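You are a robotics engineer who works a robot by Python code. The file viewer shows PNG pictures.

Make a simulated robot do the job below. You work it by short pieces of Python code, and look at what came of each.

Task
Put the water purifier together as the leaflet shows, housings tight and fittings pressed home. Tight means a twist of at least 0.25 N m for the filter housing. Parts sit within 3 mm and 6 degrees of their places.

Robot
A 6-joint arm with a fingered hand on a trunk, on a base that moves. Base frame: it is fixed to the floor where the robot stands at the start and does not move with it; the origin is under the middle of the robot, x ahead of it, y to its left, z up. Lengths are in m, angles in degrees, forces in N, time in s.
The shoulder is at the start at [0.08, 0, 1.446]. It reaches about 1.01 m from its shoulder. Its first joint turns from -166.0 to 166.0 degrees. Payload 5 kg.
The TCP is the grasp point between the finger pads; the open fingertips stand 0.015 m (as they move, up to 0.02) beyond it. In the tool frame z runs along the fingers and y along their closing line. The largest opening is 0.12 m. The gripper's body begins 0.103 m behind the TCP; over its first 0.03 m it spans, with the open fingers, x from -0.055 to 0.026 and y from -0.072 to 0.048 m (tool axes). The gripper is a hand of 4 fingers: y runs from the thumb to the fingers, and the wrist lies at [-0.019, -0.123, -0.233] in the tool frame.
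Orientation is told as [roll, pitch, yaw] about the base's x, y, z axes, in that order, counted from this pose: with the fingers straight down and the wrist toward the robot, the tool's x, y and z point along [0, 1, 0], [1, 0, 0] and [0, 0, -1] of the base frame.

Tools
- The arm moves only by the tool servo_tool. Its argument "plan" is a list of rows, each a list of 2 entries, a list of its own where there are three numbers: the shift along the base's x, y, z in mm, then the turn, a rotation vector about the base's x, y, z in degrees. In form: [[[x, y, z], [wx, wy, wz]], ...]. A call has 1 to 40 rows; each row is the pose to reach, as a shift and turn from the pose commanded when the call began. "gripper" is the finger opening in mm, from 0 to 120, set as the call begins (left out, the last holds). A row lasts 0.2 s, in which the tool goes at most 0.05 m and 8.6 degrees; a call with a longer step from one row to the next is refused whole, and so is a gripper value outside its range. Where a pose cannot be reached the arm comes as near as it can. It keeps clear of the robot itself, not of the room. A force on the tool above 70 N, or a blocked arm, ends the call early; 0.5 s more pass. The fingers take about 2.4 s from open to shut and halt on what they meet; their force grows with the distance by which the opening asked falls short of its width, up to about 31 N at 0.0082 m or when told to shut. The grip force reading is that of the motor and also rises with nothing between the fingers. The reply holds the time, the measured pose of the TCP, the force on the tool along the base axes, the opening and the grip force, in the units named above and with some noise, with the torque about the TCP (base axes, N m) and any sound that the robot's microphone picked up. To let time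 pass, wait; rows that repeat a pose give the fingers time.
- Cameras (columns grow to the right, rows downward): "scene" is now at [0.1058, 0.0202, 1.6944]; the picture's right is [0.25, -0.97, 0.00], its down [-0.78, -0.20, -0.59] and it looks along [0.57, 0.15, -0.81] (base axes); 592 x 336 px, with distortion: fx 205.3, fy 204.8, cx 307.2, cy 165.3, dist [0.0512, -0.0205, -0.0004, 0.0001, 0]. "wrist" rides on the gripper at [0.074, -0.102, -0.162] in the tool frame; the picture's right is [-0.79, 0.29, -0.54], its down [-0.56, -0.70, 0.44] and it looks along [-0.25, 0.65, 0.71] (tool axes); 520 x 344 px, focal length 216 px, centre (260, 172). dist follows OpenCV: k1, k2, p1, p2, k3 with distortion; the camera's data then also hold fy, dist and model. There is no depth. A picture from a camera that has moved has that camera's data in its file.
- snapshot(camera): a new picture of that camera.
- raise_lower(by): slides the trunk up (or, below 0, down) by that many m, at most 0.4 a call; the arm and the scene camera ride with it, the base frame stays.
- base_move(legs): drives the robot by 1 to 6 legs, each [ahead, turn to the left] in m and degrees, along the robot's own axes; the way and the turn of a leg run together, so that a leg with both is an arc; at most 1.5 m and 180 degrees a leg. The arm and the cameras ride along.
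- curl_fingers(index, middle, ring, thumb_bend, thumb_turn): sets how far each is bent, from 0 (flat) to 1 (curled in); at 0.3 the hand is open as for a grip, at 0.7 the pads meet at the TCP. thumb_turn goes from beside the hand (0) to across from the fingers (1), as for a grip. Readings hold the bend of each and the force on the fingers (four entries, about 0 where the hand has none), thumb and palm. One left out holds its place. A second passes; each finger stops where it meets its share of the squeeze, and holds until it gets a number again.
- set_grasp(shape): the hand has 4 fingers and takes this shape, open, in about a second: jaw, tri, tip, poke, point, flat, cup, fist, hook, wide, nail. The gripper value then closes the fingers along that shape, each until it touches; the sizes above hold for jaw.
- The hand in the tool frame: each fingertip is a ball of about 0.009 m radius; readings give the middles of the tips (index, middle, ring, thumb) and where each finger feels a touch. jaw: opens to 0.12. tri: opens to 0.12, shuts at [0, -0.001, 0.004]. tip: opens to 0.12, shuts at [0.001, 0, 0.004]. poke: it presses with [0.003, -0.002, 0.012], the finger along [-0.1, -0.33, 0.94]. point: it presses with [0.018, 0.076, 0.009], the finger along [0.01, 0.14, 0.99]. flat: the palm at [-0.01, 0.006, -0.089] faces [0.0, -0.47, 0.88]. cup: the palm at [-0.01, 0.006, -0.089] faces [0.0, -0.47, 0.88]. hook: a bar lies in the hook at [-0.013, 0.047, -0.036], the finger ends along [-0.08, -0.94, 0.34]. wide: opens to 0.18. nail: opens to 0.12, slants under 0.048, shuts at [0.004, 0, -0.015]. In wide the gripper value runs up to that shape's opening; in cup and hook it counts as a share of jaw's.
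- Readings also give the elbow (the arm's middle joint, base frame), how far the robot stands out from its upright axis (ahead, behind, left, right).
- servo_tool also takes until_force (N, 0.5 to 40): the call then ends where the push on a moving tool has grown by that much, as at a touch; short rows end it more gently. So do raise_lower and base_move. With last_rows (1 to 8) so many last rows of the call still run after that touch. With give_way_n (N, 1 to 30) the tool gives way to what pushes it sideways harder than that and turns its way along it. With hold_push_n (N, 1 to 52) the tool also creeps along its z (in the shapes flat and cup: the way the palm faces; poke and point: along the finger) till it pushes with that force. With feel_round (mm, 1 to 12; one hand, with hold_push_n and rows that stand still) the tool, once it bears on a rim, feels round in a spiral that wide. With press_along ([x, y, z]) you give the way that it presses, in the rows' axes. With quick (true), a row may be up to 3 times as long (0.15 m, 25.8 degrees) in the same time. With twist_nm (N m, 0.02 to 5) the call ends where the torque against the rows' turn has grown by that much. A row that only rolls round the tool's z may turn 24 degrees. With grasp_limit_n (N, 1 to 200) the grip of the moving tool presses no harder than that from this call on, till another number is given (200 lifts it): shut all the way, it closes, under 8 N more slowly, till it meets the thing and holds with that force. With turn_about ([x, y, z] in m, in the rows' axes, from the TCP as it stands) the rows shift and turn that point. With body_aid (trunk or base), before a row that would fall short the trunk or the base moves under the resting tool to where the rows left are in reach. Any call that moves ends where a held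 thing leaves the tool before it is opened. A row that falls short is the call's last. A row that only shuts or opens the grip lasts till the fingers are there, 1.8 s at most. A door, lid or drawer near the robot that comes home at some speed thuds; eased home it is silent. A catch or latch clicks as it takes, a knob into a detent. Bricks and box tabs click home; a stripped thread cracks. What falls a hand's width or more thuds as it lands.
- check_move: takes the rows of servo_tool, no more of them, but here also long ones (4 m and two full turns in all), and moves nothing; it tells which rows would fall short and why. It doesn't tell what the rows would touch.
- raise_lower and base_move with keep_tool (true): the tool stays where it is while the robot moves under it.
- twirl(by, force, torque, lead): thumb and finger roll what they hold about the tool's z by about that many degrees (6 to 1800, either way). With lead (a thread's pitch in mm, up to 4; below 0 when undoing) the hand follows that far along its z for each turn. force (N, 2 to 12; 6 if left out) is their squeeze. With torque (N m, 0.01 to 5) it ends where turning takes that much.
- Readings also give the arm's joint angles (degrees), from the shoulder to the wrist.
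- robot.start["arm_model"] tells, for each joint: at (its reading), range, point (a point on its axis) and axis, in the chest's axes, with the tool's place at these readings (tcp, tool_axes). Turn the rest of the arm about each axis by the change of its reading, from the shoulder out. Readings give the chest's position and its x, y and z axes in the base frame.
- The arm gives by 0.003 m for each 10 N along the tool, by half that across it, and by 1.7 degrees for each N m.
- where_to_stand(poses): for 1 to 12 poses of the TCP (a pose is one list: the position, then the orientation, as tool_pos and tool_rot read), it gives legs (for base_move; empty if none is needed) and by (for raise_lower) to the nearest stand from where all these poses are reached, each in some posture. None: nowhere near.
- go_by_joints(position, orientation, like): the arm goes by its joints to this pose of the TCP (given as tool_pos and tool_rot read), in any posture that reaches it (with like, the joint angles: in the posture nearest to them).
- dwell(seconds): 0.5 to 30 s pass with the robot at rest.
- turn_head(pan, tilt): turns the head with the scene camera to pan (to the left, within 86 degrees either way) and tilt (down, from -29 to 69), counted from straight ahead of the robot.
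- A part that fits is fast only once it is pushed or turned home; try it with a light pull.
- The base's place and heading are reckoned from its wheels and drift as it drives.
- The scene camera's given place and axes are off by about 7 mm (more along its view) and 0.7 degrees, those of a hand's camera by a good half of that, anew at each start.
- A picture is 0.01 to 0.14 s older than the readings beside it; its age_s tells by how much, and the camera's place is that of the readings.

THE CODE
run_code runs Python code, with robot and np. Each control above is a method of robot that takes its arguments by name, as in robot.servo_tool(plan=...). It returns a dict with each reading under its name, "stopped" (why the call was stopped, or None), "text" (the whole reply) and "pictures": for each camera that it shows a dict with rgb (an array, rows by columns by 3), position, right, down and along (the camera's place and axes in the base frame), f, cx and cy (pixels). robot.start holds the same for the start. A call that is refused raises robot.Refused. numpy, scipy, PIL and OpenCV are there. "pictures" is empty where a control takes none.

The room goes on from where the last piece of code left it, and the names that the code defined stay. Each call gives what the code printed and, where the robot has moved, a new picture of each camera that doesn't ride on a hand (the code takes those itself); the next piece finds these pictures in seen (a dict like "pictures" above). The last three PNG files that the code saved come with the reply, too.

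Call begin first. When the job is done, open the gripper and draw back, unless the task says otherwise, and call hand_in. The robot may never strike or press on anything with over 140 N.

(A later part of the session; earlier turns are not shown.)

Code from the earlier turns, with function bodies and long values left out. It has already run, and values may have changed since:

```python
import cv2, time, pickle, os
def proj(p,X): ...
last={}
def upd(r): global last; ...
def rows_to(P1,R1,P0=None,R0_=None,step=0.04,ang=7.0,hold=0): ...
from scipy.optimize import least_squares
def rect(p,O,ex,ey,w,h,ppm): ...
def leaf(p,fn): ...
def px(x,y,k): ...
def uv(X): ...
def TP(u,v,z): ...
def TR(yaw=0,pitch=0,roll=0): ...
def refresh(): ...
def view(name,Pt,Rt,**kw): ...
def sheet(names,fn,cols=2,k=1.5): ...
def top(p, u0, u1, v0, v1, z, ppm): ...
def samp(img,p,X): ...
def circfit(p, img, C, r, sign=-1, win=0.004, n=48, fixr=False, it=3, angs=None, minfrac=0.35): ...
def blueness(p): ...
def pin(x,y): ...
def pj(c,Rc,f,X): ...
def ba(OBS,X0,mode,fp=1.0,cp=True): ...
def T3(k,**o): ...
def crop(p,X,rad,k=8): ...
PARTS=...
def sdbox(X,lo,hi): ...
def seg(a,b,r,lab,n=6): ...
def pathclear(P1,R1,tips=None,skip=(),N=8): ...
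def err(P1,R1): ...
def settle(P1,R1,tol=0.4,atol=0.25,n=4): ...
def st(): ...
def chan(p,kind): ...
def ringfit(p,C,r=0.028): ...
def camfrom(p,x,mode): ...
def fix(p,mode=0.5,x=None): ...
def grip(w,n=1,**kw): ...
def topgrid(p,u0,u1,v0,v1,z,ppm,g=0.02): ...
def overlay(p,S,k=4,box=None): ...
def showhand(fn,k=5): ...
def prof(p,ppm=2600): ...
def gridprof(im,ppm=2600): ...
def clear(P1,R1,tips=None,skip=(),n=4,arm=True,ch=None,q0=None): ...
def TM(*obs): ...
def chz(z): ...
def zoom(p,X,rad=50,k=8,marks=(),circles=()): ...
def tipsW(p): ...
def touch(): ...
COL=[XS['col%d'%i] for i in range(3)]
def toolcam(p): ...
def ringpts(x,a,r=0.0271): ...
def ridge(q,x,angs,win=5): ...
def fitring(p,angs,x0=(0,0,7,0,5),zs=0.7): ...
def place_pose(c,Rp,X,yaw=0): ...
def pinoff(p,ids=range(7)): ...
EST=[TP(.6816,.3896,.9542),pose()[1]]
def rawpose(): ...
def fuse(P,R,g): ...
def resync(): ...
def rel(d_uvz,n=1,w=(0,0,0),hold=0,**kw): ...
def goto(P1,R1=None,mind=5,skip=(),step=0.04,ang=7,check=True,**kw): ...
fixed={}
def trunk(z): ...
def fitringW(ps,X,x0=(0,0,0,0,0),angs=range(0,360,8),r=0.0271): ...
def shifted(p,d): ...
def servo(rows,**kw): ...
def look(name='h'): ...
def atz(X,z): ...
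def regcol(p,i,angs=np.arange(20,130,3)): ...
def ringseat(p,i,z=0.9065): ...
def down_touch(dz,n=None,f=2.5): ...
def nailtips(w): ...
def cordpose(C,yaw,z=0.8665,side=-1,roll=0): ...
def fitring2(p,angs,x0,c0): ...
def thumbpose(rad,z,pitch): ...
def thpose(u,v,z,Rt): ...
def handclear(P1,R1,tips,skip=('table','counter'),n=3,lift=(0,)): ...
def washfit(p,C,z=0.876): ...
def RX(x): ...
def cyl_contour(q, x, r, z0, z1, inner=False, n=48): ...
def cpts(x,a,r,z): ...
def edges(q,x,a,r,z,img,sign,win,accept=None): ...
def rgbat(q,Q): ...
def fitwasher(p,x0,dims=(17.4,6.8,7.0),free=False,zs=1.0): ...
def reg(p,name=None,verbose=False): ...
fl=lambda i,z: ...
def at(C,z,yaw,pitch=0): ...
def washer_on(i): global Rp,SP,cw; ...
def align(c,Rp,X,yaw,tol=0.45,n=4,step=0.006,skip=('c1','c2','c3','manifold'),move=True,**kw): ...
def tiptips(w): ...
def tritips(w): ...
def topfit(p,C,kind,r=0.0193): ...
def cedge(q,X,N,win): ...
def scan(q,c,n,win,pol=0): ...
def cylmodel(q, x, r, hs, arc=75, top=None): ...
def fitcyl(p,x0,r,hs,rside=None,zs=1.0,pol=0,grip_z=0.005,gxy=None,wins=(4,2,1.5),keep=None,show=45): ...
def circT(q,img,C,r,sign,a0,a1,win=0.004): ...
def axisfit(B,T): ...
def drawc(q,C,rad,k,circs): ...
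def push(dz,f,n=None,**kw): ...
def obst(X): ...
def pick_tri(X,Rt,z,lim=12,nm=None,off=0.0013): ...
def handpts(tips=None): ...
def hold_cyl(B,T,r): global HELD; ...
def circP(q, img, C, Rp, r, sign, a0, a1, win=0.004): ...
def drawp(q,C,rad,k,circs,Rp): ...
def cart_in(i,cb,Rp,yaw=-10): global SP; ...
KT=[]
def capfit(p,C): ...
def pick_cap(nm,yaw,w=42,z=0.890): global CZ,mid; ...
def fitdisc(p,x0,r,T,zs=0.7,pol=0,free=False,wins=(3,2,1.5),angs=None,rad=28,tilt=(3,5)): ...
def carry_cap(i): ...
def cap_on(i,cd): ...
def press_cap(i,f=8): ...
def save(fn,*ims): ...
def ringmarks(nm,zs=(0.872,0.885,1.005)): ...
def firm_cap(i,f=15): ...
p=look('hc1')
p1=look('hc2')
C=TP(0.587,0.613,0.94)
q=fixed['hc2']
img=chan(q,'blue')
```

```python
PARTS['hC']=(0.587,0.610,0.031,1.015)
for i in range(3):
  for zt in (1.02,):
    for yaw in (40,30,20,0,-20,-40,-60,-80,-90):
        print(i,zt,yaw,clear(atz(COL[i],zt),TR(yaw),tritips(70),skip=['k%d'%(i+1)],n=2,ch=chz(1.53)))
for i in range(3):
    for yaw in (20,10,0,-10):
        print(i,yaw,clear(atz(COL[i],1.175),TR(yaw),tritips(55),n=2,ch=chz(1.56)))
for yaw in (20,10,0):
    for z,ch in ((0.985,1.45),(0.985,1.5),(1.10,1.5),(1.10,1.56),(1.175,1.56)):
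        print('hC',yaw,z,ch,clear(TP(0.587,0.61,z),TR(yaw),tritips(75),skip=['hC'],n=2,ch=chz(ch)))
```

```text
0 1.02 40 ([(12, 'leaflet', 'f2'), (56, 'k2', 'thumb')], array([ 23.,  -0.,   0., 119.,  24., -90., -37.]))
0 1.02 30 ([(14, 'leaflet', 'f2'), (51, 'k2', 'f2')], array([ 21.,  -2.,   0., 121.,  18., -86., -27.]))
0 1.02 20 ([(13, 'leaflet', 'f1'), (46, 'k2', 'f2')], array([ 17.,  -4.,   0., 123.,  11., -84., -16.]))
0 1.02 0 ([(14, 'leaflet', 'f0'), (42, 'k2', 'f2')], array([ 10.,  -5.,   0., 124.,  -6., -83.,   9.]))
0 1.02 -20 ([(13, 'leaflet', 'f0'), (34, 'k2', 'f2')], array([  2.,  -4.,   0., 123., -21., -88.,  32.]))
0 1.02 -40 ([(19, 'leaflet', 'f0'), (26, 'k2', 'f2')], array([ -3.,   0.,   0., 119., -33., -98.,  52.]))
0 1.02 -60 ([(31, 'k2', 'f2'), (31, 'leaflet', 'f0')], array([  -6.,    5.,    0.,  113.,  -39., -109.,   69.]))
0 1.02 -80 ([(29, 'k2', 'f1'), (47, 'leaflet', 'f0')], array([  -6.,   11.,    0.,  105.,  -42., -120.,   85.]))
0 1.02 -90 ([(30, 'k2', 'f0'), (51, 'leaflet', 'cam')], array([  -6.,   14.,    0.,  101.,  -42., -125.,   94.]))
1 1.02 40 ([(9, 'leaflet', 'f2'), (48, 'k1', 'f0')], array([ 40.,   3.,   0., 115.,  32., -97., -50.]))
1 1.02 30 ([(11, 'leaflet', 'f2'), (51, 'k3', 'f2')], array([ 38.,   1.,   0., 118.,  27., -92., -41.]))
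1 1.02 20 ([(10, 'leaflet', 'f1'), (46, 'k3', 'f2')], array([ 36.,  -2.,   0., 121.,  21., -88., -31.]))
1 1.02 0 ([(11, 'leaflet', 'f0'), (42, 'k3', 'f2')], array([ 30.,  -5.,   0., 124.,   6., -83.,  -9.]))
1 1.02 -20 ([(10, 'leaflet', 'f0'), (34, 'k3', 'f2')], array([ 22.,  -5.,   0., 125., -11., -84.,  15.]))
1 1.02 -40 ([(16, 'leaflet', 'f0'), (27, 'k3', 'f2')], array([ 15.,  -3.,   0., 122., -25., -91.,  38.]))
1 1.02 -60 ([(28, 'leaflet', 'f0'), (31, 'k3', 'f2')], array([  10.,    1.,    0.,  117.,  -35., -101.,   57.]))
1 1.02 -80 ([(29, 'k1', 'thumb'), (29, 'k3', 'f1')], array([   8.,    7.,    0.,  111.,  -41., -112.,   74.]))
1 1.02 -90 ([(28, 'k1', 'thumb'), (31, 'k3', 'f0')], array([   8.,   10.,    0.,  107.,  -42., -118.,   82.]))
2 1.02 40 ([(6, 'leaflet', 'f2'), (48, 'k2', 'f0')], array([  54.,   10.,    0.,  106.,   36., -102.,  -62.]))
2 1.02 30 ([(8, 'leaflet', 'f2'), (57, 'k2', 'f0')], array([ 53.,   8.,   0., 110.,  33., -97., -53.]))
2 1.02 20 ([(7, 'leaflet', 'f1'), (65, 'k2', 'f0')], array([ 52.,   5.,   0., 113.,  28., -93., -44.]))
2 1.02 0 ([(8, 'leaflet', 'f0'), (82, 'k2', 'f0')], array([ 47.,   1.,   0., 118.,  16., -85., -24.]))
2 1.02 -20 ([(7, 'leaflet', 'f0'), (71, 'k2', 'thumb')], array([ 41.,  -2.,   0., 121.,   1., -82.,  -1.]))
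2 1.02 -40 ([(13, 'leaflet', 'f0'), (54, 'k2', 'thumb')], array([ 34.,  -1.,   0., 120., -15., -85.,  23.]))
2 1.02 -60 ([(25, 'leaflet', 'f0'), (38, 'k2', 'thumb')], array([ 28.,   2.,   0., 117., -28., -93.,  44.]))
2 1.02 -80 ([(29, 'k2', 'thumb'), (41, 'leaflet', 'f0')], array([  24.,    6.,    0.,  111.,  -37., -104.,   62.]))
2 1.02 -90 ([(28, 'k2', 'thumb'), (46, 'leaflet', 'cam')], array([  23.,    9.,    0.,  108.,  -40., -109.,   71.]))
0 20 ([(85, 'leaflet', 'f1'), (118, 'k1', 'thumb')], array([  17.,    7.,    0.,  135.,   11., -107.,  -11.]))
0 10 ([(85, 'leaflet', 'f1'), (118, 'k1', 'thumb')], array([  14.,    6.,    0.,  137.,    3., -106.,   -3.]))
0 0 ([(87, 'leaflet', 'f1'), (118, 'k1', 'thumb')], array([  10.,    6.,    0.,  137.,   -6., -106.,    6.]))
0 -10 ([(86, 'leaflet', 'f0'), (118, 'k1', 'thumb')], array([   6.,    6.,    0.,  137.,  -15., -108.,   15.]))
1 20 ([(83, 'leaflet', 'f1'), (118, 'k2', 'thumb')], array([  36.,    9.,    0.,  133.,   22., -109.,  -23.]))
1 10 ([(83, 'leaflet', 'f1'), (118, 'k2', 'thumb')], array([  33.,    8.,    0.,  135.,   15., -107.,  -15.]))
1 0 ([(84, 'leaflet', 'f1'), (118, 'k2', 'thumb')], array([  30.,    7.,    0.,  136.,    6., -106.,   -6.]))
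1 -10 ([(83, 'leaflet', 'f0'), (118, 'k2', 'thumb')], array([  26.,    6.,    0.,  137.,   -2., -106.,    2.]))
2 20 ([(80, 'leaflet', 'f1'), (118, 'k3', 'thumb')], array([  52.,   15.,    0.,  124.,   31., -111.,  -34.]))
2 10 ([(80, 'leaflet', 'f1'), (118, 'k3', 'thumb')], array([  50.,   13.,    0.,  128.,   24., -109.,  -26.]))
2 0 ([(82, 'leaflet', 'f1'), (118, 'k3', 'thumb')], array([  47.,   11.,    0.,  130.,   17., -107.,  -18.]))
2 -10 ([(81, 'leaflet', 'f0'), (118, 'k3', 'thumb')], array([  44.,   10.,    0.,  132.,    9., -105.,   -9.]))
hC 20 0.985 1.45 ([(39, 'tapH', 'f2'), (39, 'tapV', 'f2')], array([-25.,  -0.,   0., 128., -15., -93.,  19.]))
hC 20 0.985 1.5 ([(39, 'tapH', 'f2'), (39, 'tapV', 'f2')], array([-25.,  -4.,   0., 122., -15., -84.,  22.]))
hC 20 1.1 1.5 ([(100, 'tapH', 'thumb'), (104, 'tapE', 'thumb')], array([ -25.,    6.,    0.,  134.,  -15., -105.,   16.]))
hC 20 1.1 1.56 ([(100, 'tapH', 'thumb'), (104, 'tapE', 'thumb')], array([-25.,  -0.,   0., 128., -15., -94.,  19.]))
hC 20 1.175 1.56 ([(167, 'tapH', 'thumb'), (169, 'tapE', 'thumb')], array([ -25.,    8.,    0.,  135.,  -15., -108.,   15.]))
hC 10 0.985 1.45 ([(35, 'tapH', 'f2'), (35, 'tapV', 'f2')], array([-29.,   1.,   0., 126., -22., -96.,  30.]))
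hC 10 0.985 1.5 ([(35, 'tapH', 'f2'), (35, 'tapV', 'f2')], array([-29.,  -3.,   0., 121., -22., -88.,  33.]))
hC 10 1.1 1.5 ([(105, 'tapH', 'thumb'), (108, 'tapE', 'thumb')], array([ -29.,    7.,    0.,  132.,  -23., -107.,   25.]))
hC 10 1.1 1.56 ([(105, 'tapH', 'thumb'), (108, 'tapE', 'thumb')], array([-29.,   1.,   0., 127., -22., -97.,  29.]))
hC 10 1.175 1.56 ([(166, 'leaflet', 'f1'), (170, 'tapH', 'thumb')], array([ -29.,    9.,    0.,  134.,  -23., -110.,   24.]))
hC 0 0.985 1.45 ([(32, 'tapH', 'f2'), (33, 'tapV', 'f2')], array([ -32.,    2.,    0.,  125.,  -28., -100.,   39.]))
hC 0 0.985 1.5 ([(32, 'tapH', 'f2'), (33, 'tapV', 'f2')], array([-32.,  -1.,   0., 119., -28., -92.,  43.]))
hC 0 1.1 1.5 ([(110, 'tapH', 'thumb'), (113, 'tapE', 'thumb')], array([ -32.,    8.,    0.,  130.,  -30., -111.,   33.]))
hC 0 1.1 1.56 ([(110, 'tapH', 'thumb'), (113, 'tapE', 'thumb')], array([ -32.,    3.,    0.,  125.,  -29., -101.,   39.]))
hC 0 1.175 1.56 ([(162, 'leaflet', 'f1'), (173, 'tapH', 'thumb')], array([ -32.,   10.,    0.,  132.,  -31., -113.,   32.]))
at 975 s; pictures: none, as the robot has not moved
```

```python
goto(TP(0.587,0.61,1.06),TR(10),step=0.03); trunk(1.51); grip(76); refresh()
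p=pick_tri(TP(0.587,0.610,0),TR(10),0.985,lim=18,nm='hC')
p2=look('hg')
C=TP(0.587,0.610,0.95)
cs=[(TP(0.587,0.610,0.871),.0305),(TP(0.587,0.610,0.888),.0305),(TP(0.587,0.610,1.014),.0275)]
save('a.png',zoom(p,C,110,3.5,tipsW(p),cs),zoom(p2,C,110,3.5,tipsW(p2),cs))
```

```text
resid [  0.2449  -0.411  -45.378 ]
t 984.3 uvz [583.  608.7 984.8] r/p/yaw [0.1 0.  9.8] F [0.2 0.1 0.1] T [-0.01 -0.01  0.01] w 0.077 g 0.1 ff [0.0, 0.0, 0.0, 0.0, 0.1, 0.0] 
t 986.7 uvz [583.  608.7 984.7] r/p/yaw [0.1 0.  9.8] F [ 0.7  0.3 -0.3] T [ 0.   -0.01 -0.01] w 0.0462 g 18.1 ff [9.2, 8.6, 0.1, 0.1, 17.7, 0.0] 
[[0.012, 0.0316, 0.0053], [-0.0106, 0.0324, 0.0051], [-0.0329, -0.0069, -0.076], [0.0004, -0.0357, 0.0042]] ['touch: [[0.01, 0.0266, 0.0058], [-0.0083, 0.0259, 0.0051], -, [0.0001, -0.0285, 0.0032]]']
at 987 s; pictures: scene, a.png
```

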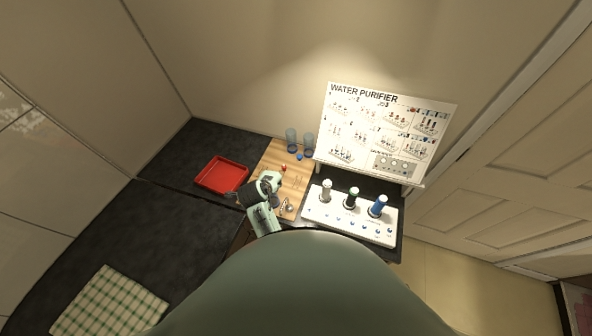

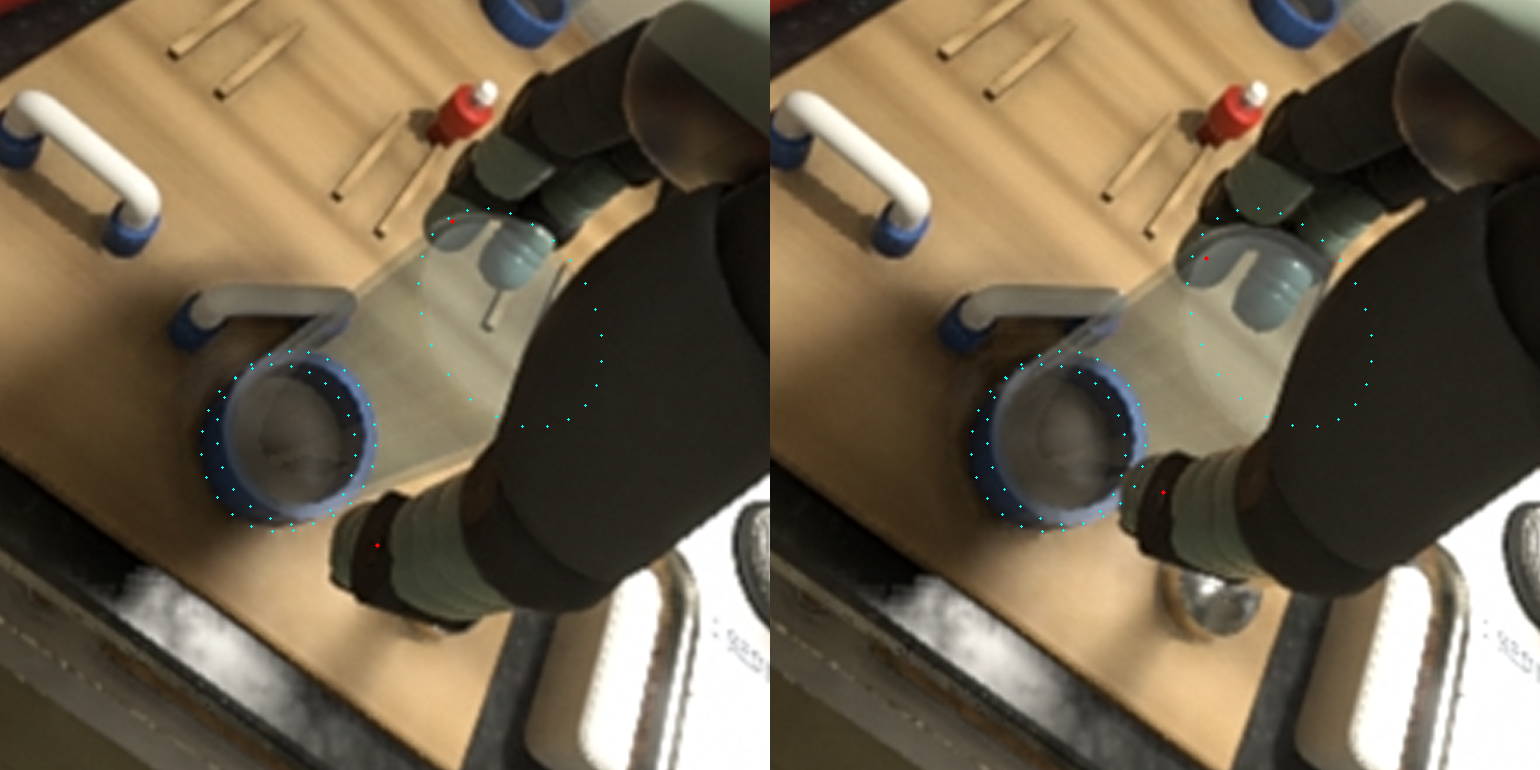

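```python
grip(64); refresh(); p=look(); 
o=circfit(p,chan(p,'blue'),TP(0.587,0.610,0.888),0.0305,-1,win=0.003); print(uv(o[0])*1000,o[1:]); st()
Rt=TR(10); Pt=atz(TP(0.587,0.610,0),0.985)-Rt@[0.0005,-0.0005,0]
d=uv(Pt-EST[0])*1000; print(d)
rel((d[0],d[1],0),1,hold=1); refresh(); p=look(); p=look(); st()
grip(0,1,grasp_limit_n=18); refresh(); st(); print(last['fingertips'],touch())
p2=look('hg')
save('a.png',zoom(p,C,110,3.5,tipsW(p),cs),zoom(p2,C,110,3.5,tipsW(p2),cs))
```

```text
[586.4441 610.4942 888.    ] (np.float64(0.03065958426067106), np.float64(0.21052340854603793), np.float64(0.625))
t 988.8 uvz [583.  608.7 984.8] r/p/yaw [0.1 0.  9.8] F [-0.2 -0.3  0.2] T [-0.03  0.02 -0.02] w 0.0637 g 0.0 ff [0.0, 0.0, 0.1, 0.0, 0.1, 0.0] 
[4.38   1.243  0.3559]
t 989.8 uvz [586.9 609.3 984.2] r/p/yaw [0.1 0.  9.8] F [0.2 0.4 0.3] T [-0.01 -0.    0.01] w 0.0637 g 0.0 ff [0.0, 0.1, 0.0, 0.0, 0.0, 0.1] 
t 991.4 uvz [586.8 609.3 984. ] r/p/yaw [0.1 0.  9.8] F [-0.1 -0.1  0.2] T [ 0.03  0.01 -0.01] w 0.0473 g 18.0 ff [10.0, 8.9, 0.1, 0.0, 18.5, 0.0] 
[[0.0127, 0.0306, 0.0051], [-0.0102, 0.0304, 0.0039], [-0.0331, -0.0086, -0.0722], [-0.0006, -0.0372, 0.0032]] ['touch: [[0.0099, 0.0246, 0.0052], [-0.0089, 0.0248, 0.0055], -, [0.0001, -0.0298, 0.0029]]']
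at 991 s; pictures: scene, a.png
```

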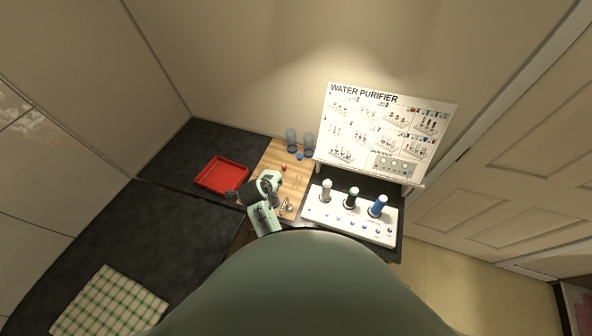

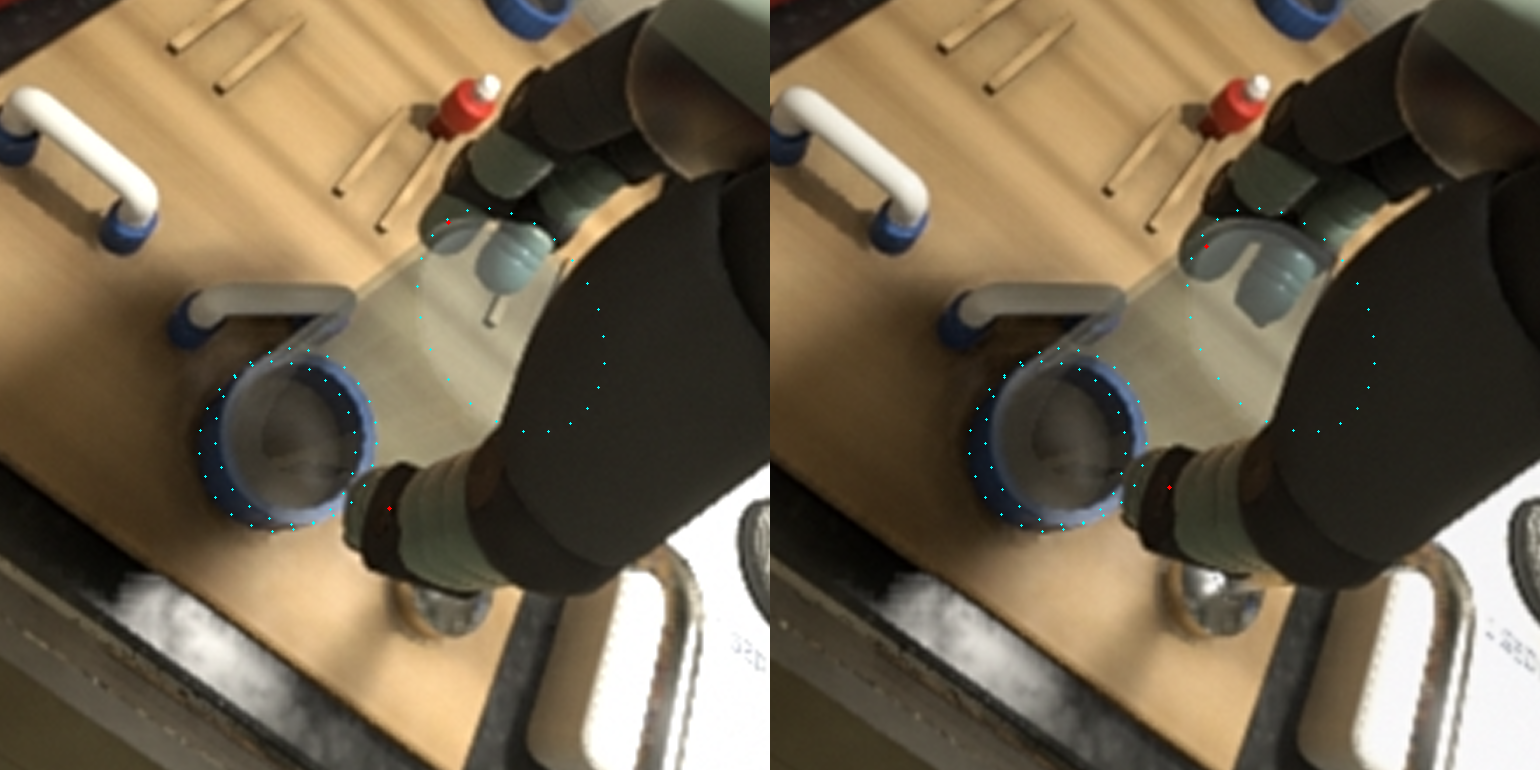

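```python
P,R=p2['tool']; o=circfit(p2,chan(p2,'blue'),TP(0.587,0.610,0.888),0.0305,-1,win=0.003); print(uv(o[0])*1000,o[1:], R.T@(o[0]-P))
HZ=P[2]-0.871; print(HZ)
PARTS.pop('hC')
rel((0,0,30),4,hold=1); refresh(); st()
goto(atz(EST[0],1.08),step=0.025); trunk(1.555); goto(atz(EST[0],1.175),step=0.025); st()
hold_cyl(np.array([0,0,HZ]),np.array([0,0,-0.02]),0.031)
goto(TP(0.66,0.47,1.18),TR(10),step=0.025)
p=look('hh'); P,R=p['tool']; print(last['fingertips'])
def hcirc(p,B,ax=np.array([0,0,1.])):
    P,R=p['tool']; return [(P+R@B,.0305),(P+R@(B-ax*.017),.0305),(P+R@(B-ax*.143),.0275)]
B=np.array([0.0005,-0.002,HZ])
save('a.png',zoom(p,P+R@(B*0.8),60,8,[],hcirc(p,B)),p['rgb'])
```

```text
[586.0038 610.002  888.    ] (np.float64(0.030626834247731376), np.float64(0.20256518982678973), np.float64(0.5833333333333334)) [ 0.0004 -0.001   0.0965]
0.11347607843752106
t 993.2 uvz [ 588.2  610.1 1015.7] r/p/yaw [0.1 0.  9.8] F [-0.1 -0.2 -0.8] T [-0.04  0.01  0.01] w 0.0475 g 18.1 ff [9.8, 9.0, 0.0, 0.0, 18.5, 0.0] 
t 998.4 uvz [ 589.4  611.8 1175.7] r/p/yaw [0.1 0.  9.8] F [-0.2 -0.2 -1. ] T [ 0.01 -0.01 -0.01] w 0.0465 g 18.5 ff [9.5, 8.1, 0.0, 0.1, 17.9, 0.0] 
[[0.0116, 0.0301, 0.0048], [-0.0117, 0.029, 0.0055], [-0.0341, -0.005, -0.0776], [-0.0008, -0.0379, 0.0044]]
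at 1001 s; pictures: scene, a.png
```

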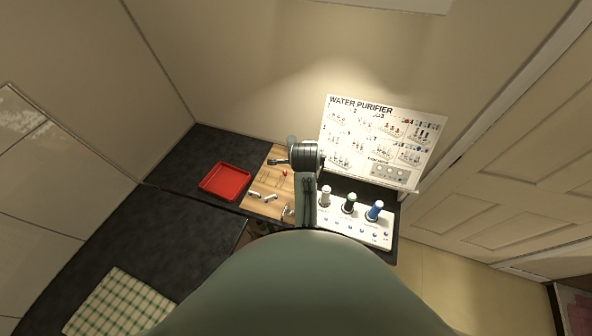

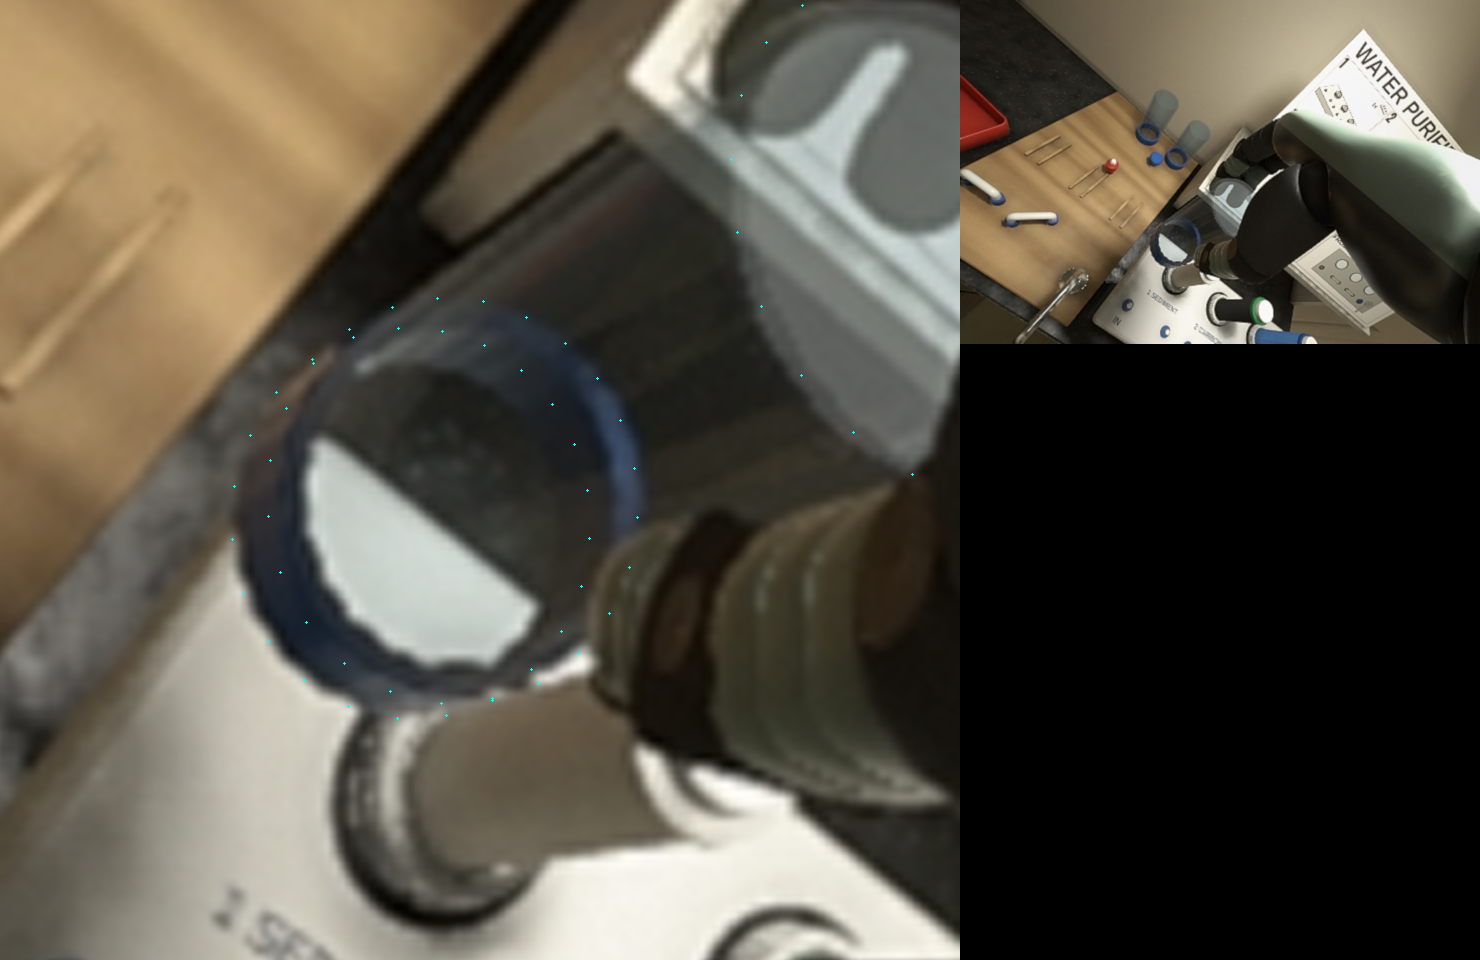

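```python
def gripcentre(N=4):
    T=[]
    for k in range(N):
        refresh(); T.append(np.array(last['fingertips']))
    T=np.mean(T,0)[[0,1,3]]
    o=least_squares(lambda x:np.linalg.norm(T[:,:2]-x[:2],axis=1)-x[2],[0,0,.035]); return np.r_[o.x[:2],T[:,2].mean()],o.x[2]
def ringfit(p,x0,g,r=30.5,T=17,wins=(3,2,1.5),rad=34,show=True):
    # x: centre of the ring's bottom face (tool frame, mm); the axis runs through the grip centre g
    q=toolcam(p); x=np.array(x0,float); x0=x.copy(); g=np.array(g)*1000
    def frame(x):
        Rp,_=axisfit(x,g); return Rp
    def P3(x,a,rr,h): return (x+np.c_[rr*np.cos(a),rr*np.sin(a),-h+0*a]@frame(x).T)/1000
    a=np.linspace(0,2*np.pi,90,endpoint=False); D=np.c_[np.cos(a),np.sin(a),0*a]
    cam=frame(x).T@(q['position']*1000-x); facing=(D@cam-r)>0
    A=np.r_[a,a]; RR=np.r_[r+0*a,24.8+0*a]; H=np.r_[np.where(facing,0,T),np.where(facing,T,0)]
    th=proj(q,p['tips'][3])[0]
    for win in wins:
        c=proj(q,P3(x,A,RR,H)); t=proj(q,P3(x,A+.01,RR,H))-c; n=np.c_[t[:,1],-t[:,0]]; n/=np.linalg.norm(n,axis=1)[:,None]
        ok,Q=scan(q,c,n,win,0); ok&=np.linalg.norm(Q-th,axis=1)>17
        f=lambda x:np.r_[((proj(q,P3(x,A[ok],RR[ok],H[ok]))-Q[ok])*n[ok]).sum(1)/0.25,(x[2]-x0[2])/0.3]
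        o=least_squares(f,x,loss='cauchy'); x=o.x
    print('ring',x.round(2),'tilt',axisfit(x,g)[1].round(2),ok.sum(),round(np.median(np.abs(o.fun[:-1]))*.25,2))
    C=P3(x,a[:1],0,8)[0]; k=330/rad; im=crop(q,C,rad,k).copy(); q0=proj(q,C)[0]
    for c in Q[ok]: cv2.circle(im,tuple(((c-q0+rad)*k).round().astype(int)),2,(255,0,0),-1)
    for c in proj(q,P3(x,A,RR,H)): cv2.circle(im,tuple(((c-q0+rad)*k).round().astype(int)),1,(0,255,255),-1)
    return x/1000,frame(x),im
goto(TP(0.66,0.30,1.18),TR(0),step=0.025)
goto(TP(0.62,0.225,1.18),TR(-5),step=0.025)
g,rg=gripcentre(); print(g,rg)
p=look('hh'); B,Rp,im=ringfit(p,[0.5,-2,HZ*1000],g)
save('a.png',im,p['rgb'])
```

```text
[ 0.0004 -0.0038  0.005 ] 0.03497589019923801
ring [ -1.97  -1.31 115.73] tilt [-1.3  -1.21  0.  ] 156 0.29
at 1007 s; pictures: scene, a.png
```

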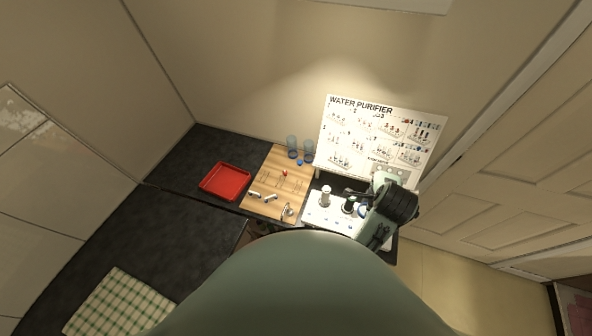

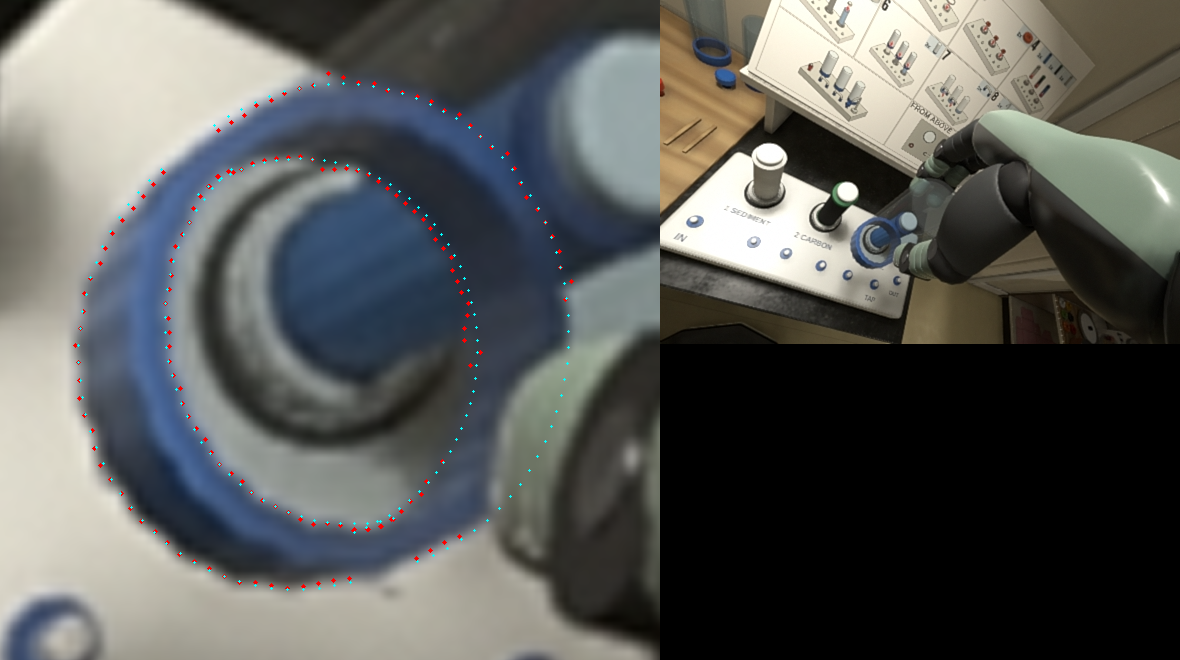

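```python
def ringfit(p,x0,g,dims=(30.5,24.8,17),free=False,wins=(3,2,1.5),rad=34,zs=0.1):
    q=toolcam(p); x=np.r_[x0,dims].astype(float); x0=x.copy(); g=np.array(g)*1000
    frame=lambda x:axisfit(x[:3],g)[0]
    a=np.linspace(0,2*np.pi,90,endpoint=False); D=np.c_[np.cos(a),np.sin(a),0*a]
    cam=frame(x).T@(q['position']*1000-x[:3]); facing=(D@cam-x[3])>0
    A=np.r_[a,a]; I=np.r_[0*a,1+0*a]; H=np.r_[np.where(facing,0,1),np.where(facing,1,0)]
    def P3(x,A,I,H):
        rr=np.where(I==1,x[4],x[3]); return (x[:3]+np.c_[rr*np.cos(A),rr*np.sin(A),-H*x[5]]@frame(x).T)/1000
    th=proj(q,p['tips'][3])[0]
    for win in wins:
        c=proj(q,P3(x,A,I,H)); t=proj(q,P3(x,A+.01,I,H))-c; n=np.c_[t[:,1],-t[:,0]]; n/=np.linalg.norm(n,axis=1)[:,None]
        ok,Q=scan(q,c,n,win,0); ok&=np.linalg.norm(Q-th,axis=1)>17
        f=lambda x:np.r_[((proj(q,P3(x,A[ok],I[ok],H[ok]))-Q[ok])*n[ok]).sum(1)/0.25,(x[2]-x0[2])/zs,(x[3:]-x0[3:])/(1 if free else 0.02)]
        o=least_squares(f,x,loss='soft_l1'); x=o.x
    print('ring',x.round(2),'tilt',axisfit(x[:3],g)[1].round(2),ok.sum(),round(np.median(np.abs(o.fun[:-4]))*.25,2))
    C=(x[:3]-[0,0,8])/1000; k=330/rad; im=crop(q,C,rad,k).copy(); q0=proj(q,C)[0]
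    for c in Q[ok]: cv2.circle(im,tuple(((c-q0+rad)*k).round().astype(int)),2,(255,0,0),-1)
    for c in proj(q,P3(x,A,I,H)): cv2.circle(im,tuple(((c-q0+rad)*k).round().astype(int)),1,(0,255,255),-1)
    return x[:3]/1000,frame(x),im
B,Rp,im=ringfit(p,[0.5,-2,HZ*1000],g,free=True)
goto(TP(0.61,0.29,1.18),TR(-5),step=0.025); p2=look('hh2')
B2,Rp2,im2=ringfit(p2,[0.5,-2,HZ*1000],g,free=True)
save('a.png',im,im2)
```

```text
ring [ -0.54  -3.14 113.48  29.31  25.02  20.79] tilt [-0.36 -0.49  0.  ] 156 0.19
NOT MOVED would fall short: row 2, 3, 4 (row 2: joint 3 at its end (1 is at the shoulder); short by 0.009 m and 0.0 degrees; no clear posture reaches the last pose from here; it does with the base -0.1 m ahead and 0.0 to the left; it does with the tool turned by [13.0, -7.0, 0.0] degrees about the base axes; with body_aid the robot looks for a place from which the rows are in reach)
fingertips at the last pose, as now bent (base frame): [[0.705, 0.029, 1.178], [0.694, 0.008, 1.178], [0.653, 0.005, 1.261], [0.639, 0.05, 1.179]]
Traceback (most recent call last):
  File "code155", line 21, in <module>
    goto(TP(0.61,0.29,1.18),TR(-5),step=0.025); p2=look('hh2')
    ~~~~^^^^^^^^^^^^^^^^^^^^^^^^^^^^^^^^^^^^^^
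  File "code45", line 29, in goto
    if not t.startswith('every row'): print('NOT MOVED',t); raise RuntimeError('unreachable')
                                                            ^^^^^^^^^^^^^^^^^^^^^^^^^^^^^^^^^
RuntimeError: unreachable
at 1007 s; pictures: scene
```

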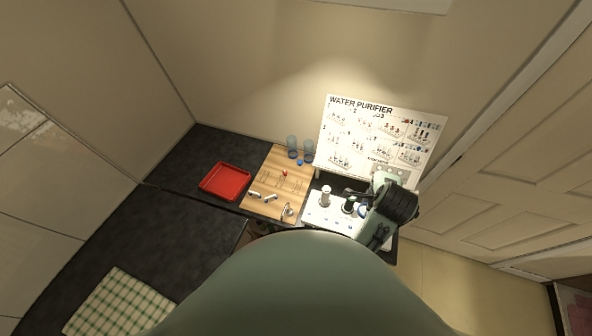

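```python
RD=(29.5,25.0,20.5)
B,Rp,im=ringfit(p,[0.5,-3,HZ*1000],g,dims=RD)
i=2; yaw=0
p=align(B,Rp,atz(KT[i],1.058),yaw,tol=0.8,n=2,step=0.02,skip=['k3','c3']); st()
a=zoom(p,atz(KT[i],1.04),50,7,[],[(KT[i],.019),(atz(KT[i],1.058),.025)])
Pt,Rt=place_pose(B,Rp,atz(KT[i],1.01),yaw)
r=servo(rows_to(Pt,Rt,EST[0],EST[1],step=0.004,hold=1),until_force=2); refresh(); st()
p=reg(look()); P,R=p['tool']; print(uv(P+R@B-KT[i])*1000)
save('a.png',a,zoom(p,atz(KT[i],1.0),50,7,[],[(KT[i],.019),(atz(KT[i],1.01),.025)]))
```

```text
ring [ -0.62  -3.03 113.53  29.47  25.    20.5 ] tilt [-0.42 -0.53  0.  ] 156 0.19
 off [-1.93 -2.01  3.06]
 off [0.28 0.22 3.22]
t 1010.5 uvz [ 690.3  171.  1175.1] r/p/yaw [0.1 0.4 0. ] F [ 0.1  0.1 -1. ] T [-0.01  0.01 -0.01] w 0.0452 g 18.4 ff [11.1, 7.6, 0.0, 0.0, 17.6, 0.0] 
t 1014.1 uvz [ 689.3  168.9 1123.1] r/p/yaw [ 0.7  0.7 -0. ] F [-0.1  0.  -1.2] T [ 0.01  0.01 -0.05] w 0.0452 g 18.0 ff [11.1, 7.5, 0.0, 0.1, 17.6, 0.1] 
[  0.2906   0.1788 -20.0684]
at 1014 s; pictures: scene, a.png
```

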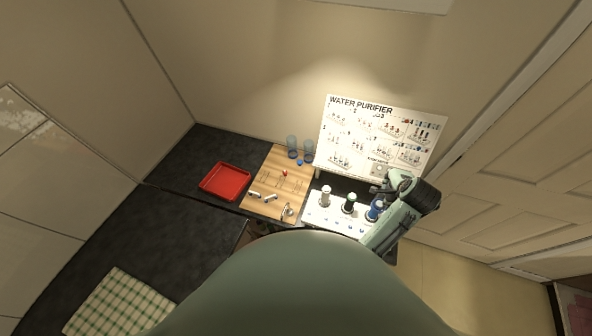

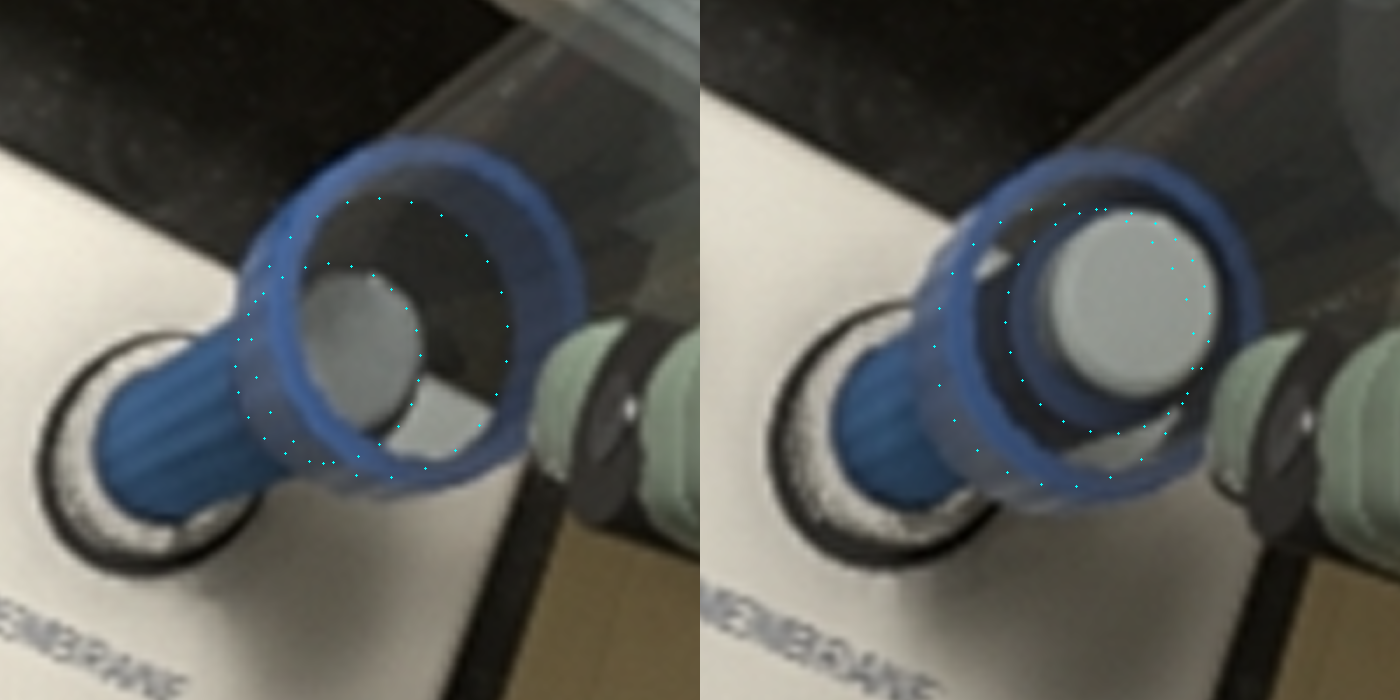

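```python
def lowerH(i,z,yaw=0,f=2.5,step=0.005):
    Pt,Rt=place_pose(B,Rp,atz(COL[i],z),yaw)
    print(clear(Pt,Rt,skip=['k%d'%(i+1),'c%d'%(i+1),'manifold'],n=2))
    r=servo(rows_to(Pt,Rt,EST[0],EST[1],step=step,hold=1),until_force=f); refresh(); st(); assert not r['stopped']
lowerH(i,0.965); p=reg(look()); P,R=p['tool']; print(uv(P+R@B-COL[i])*1000)
lowerH(i,0.929)
p=look(); B,Rp,im=ringfit(p,B*1000,g,dims=RD,wins=(1.5,1.2))
p=align(B,Rp,atz(COL[i],0.929),yaw,move=False); st()
save('a.png',im,zoom(p,COL[i],36,9,[],[(COL[i],.0244),(atz(COL[i],0.906),.0294)]))
```

```text
([(32, 'leaflet', 'f0'), (58, 'k2', 'held')], array([ 47.,   4.,   0., 121.,  16., -91., -22.]))
t 1016.9 uvz [ 689.1  169.5 1078.6] r/p/yaw [0.4 0.2 0.1] F [-0.  -0.2 -0.9] T [-0.    0.01 -0.01] w 0.0452 g 17.7 ff [11.0, 7.6, 0.0, 0.0, 17.6, 0.0] 
[ 0.8418 -0.3952 46.3751]
([(20, 'leaflet', 'f0'), (43, 'table', 'held')], array([ 47.,   1.,   0., 117.,  17., -85., -24.]))
t 1019.4 uvz [ 687.8  171.4 1041.5] r/p/yaw [0.4 0.3 0.1] F [-0.2 -0.3 -1.4] T [-0.03  0.01  0.01] w 0.0452 g 18.3 ff [11.1, 7.6, 0.0, 0.1, 17.6, 0.1] 
ring [ -0.78  -3.09 113.49  29.69  24.97  20.51] tilt [-0.39 -0.61  0.  ] 132 0.28
 off [-0.55  0.84 -1.09]
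 off [ 0.06 -0.19 -0.52]
t 1020.6 uvz [ 688.1  169.2 1042. ] r/p/yaw [0.4 0.3 0.1] F [-0.2 -0.5 -1.2] T [-0.04  0.02  0.  ] w 0.0452 g 18.2 ff [11.0, 7.6, 0.0, 0.0, 17.6, 0.0]
at 1021 s; pictures: scene, a.png
```

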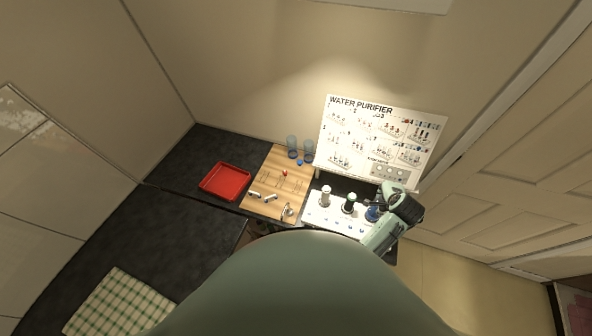

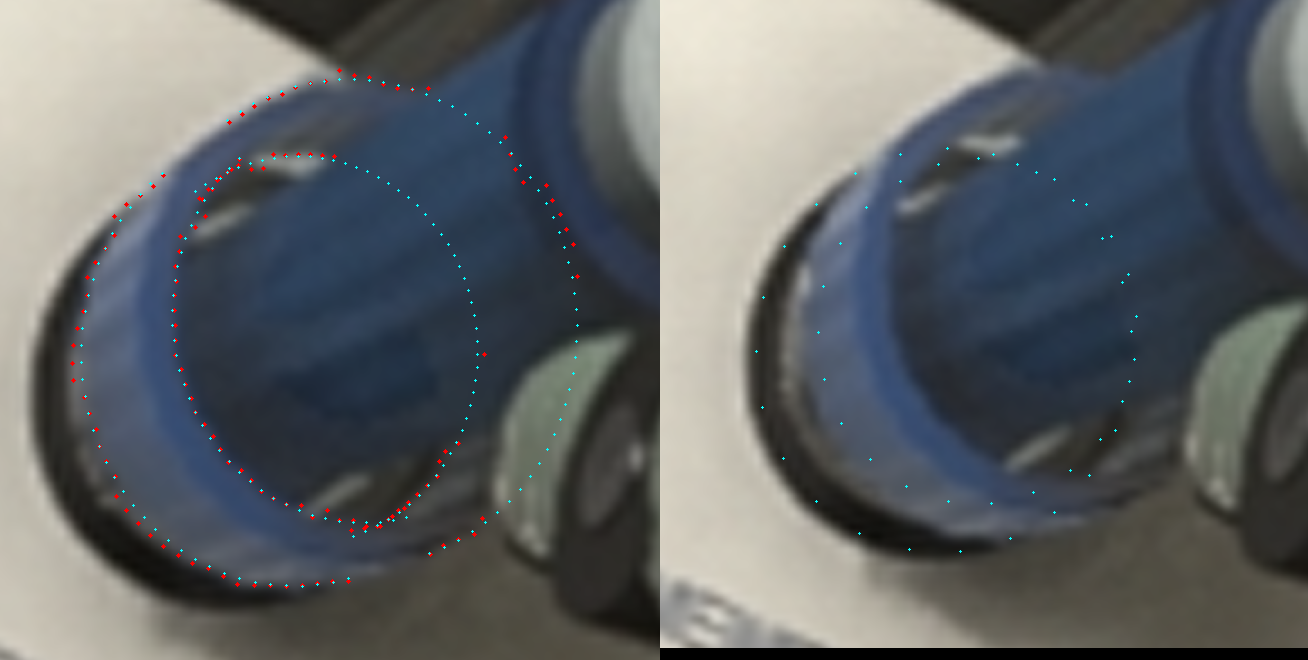

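```python
r=down_touch(24,16,f=3); print(r['text'][-500:])
p=reg(look()); P,R=p['tool']; print(uv(P+R@B-COL[i])*1000)
save('a.png',zoom(p,COL[i],36,9,[],[(COL[i],.0244),(atz(COL[i],0.906),.0294)]))
```

```text
t 1023.2 uvz [ 687.7  168.9 1032.8] r/p/yaw [ 0.5  0.3 -0. ] F [-0.6  0.7 -0.5] T [-0.01 -0.   -0.01] w 0.0457 g 18.3 ff [11.5, 8.0, 0.0, 0.0, 18.0, 0.1] 
['touch: [[0.0086, 0.024, 0.0044], [-0.0084, 0.024, 0.0044], -, [-0.0003, -0.0318, 0.0043]]']
, 1.1489]
joints allow a turn about the tool's z of: [100.0, -70.0]
trunk travel left (down, up): [-0.836, 0.004]
robot x, y, heading: [0.2655, 0.2071, -3.1]
stands out: [0.519, 0.296, 0.338, 0.356]
chest position: [0.2668, 0.2045, 1.5571]
chest axes: [[0.9986, -0.0531, 0.0001], [0.0531, 0.9986, 0.0], [-0.0001, 0.0, 1.0]]
head pan, tilt: [0.0, 54.9]
stopped in row 8: the force on the tool changed by as much as was asked; the commanded pose now lies on the row's line, as far along as the tool got
[-0.5426  0.5372  0.4739]
at 1023 s; pictures: scene, a.png
```

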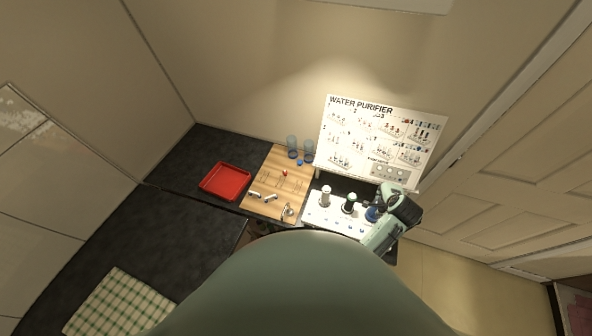

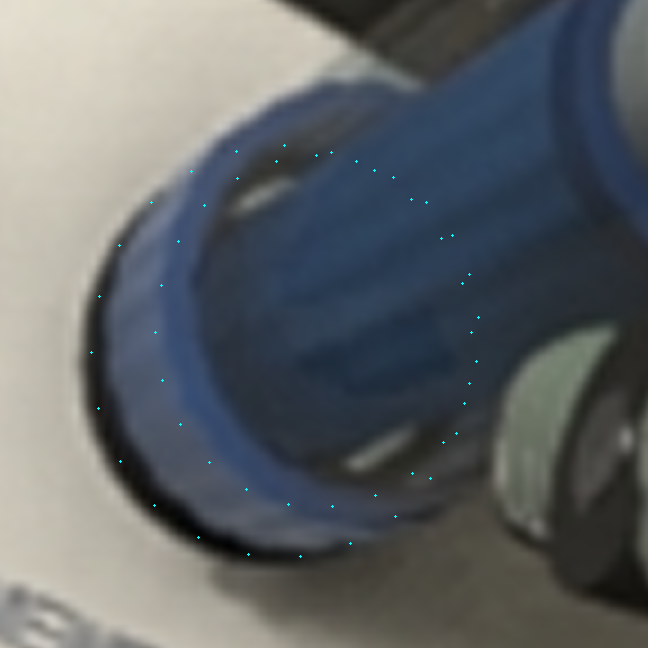

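```python
def txt(r,keys=('sound','heard','stopped','felt','sank','click','mean force','since','crack','thud')):
    print([l for l in r['text'].split('\n') if any(k in l.lower() for k in keys)])
r=servo([[[0,0,0],[0,0,0]]]*8,hold_push_n=5); txt(r); refresh(); st()
p=reg(look()); P,R=p['tool']; print(uv(P+R@B-COL[i])*1000)
save('a.png',zoom(p,COL[i],36,9,[],[(COL[i],.0244),(atz(COL[i],0.906),.0294)]))
```

```text
['mean force: [-0.61, 3.05, 3.78]']
t 1025.6 uvz [ 687.7  168.9 1032.4] r/p/yaw [0.5 0.2 0.2] F [-1.5  3.   4.4] T [-0.01  0.04 -0.01] w 0.0456 g 17.7 ff [12.1, 7.7, 0.0, 0.0, 18.7, 0.0] 
[-0.3037  0.2292  0.0466]
at 1026 s; pictures: scene, a.png
```

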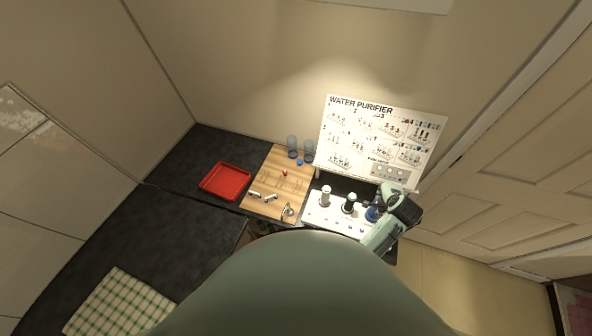

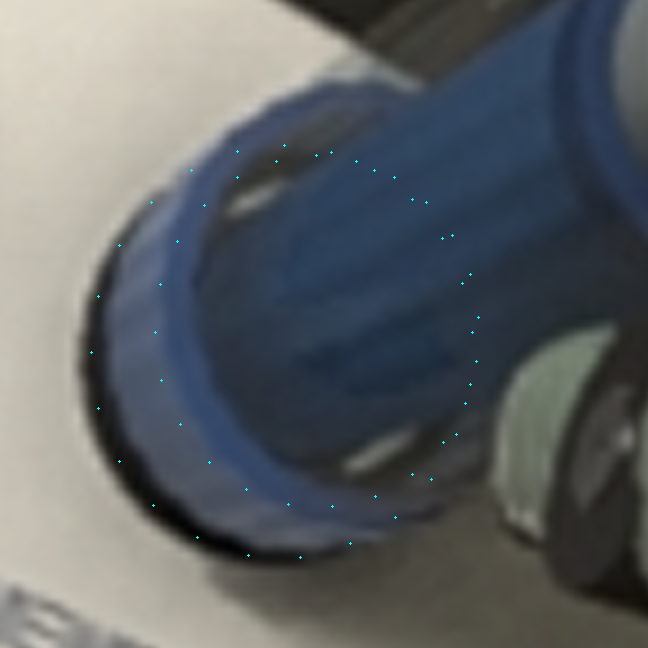

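```python
def twist(deg,g,step=7.5,f=4,nm=0.3,hold=1):
    n=int(np.ceil(abs(deg)/step)); ta=(EST[1]@np.array([g[0],g[1],0.005])).tolist()
    rows=[[[0,0,0],[0,0,deg*(k+1)/n]] for k in range(n)]; rows+=[rows[-1]]*hold
    kw=dict(turn_about=ta)
    if f: kw['hold_push_n']=f
    if nm: kw['twist_nm']=nm
    r=upd(robot.servo_tool(plan=rows,**kw)); resync(); txt(r); st(); return r
g,rg=gripcentre(); print(g,rg)
r=twist(-30,g)
p=reg(look()); P,R=p['tool']; print(uv(P+R@B-COL[i])*1000)
save('a.png',zoom(p,COL[i],36,9,[],[(COL[i],.0244),(atz(COL[i],0.906),.0294)]))
```

```text
[-0.0006 -0.0042  0.0043] 0.03493119548805754
[]
t 1029.6 uvz [ 687.5  167.6 1030.6] r/p/yaw [  0.8   0.4 -30.2] F [-2.9  2.9  2.7] T [0.   0.04 0.03] w 0.0458 g 18.3 ff [10.9, 7.1, 0.0, 0.0, 19.5, 0.0] 
[ 0.1967  0.3652 -1.5316]
at 1030 s; pictures: scene, a.png
```

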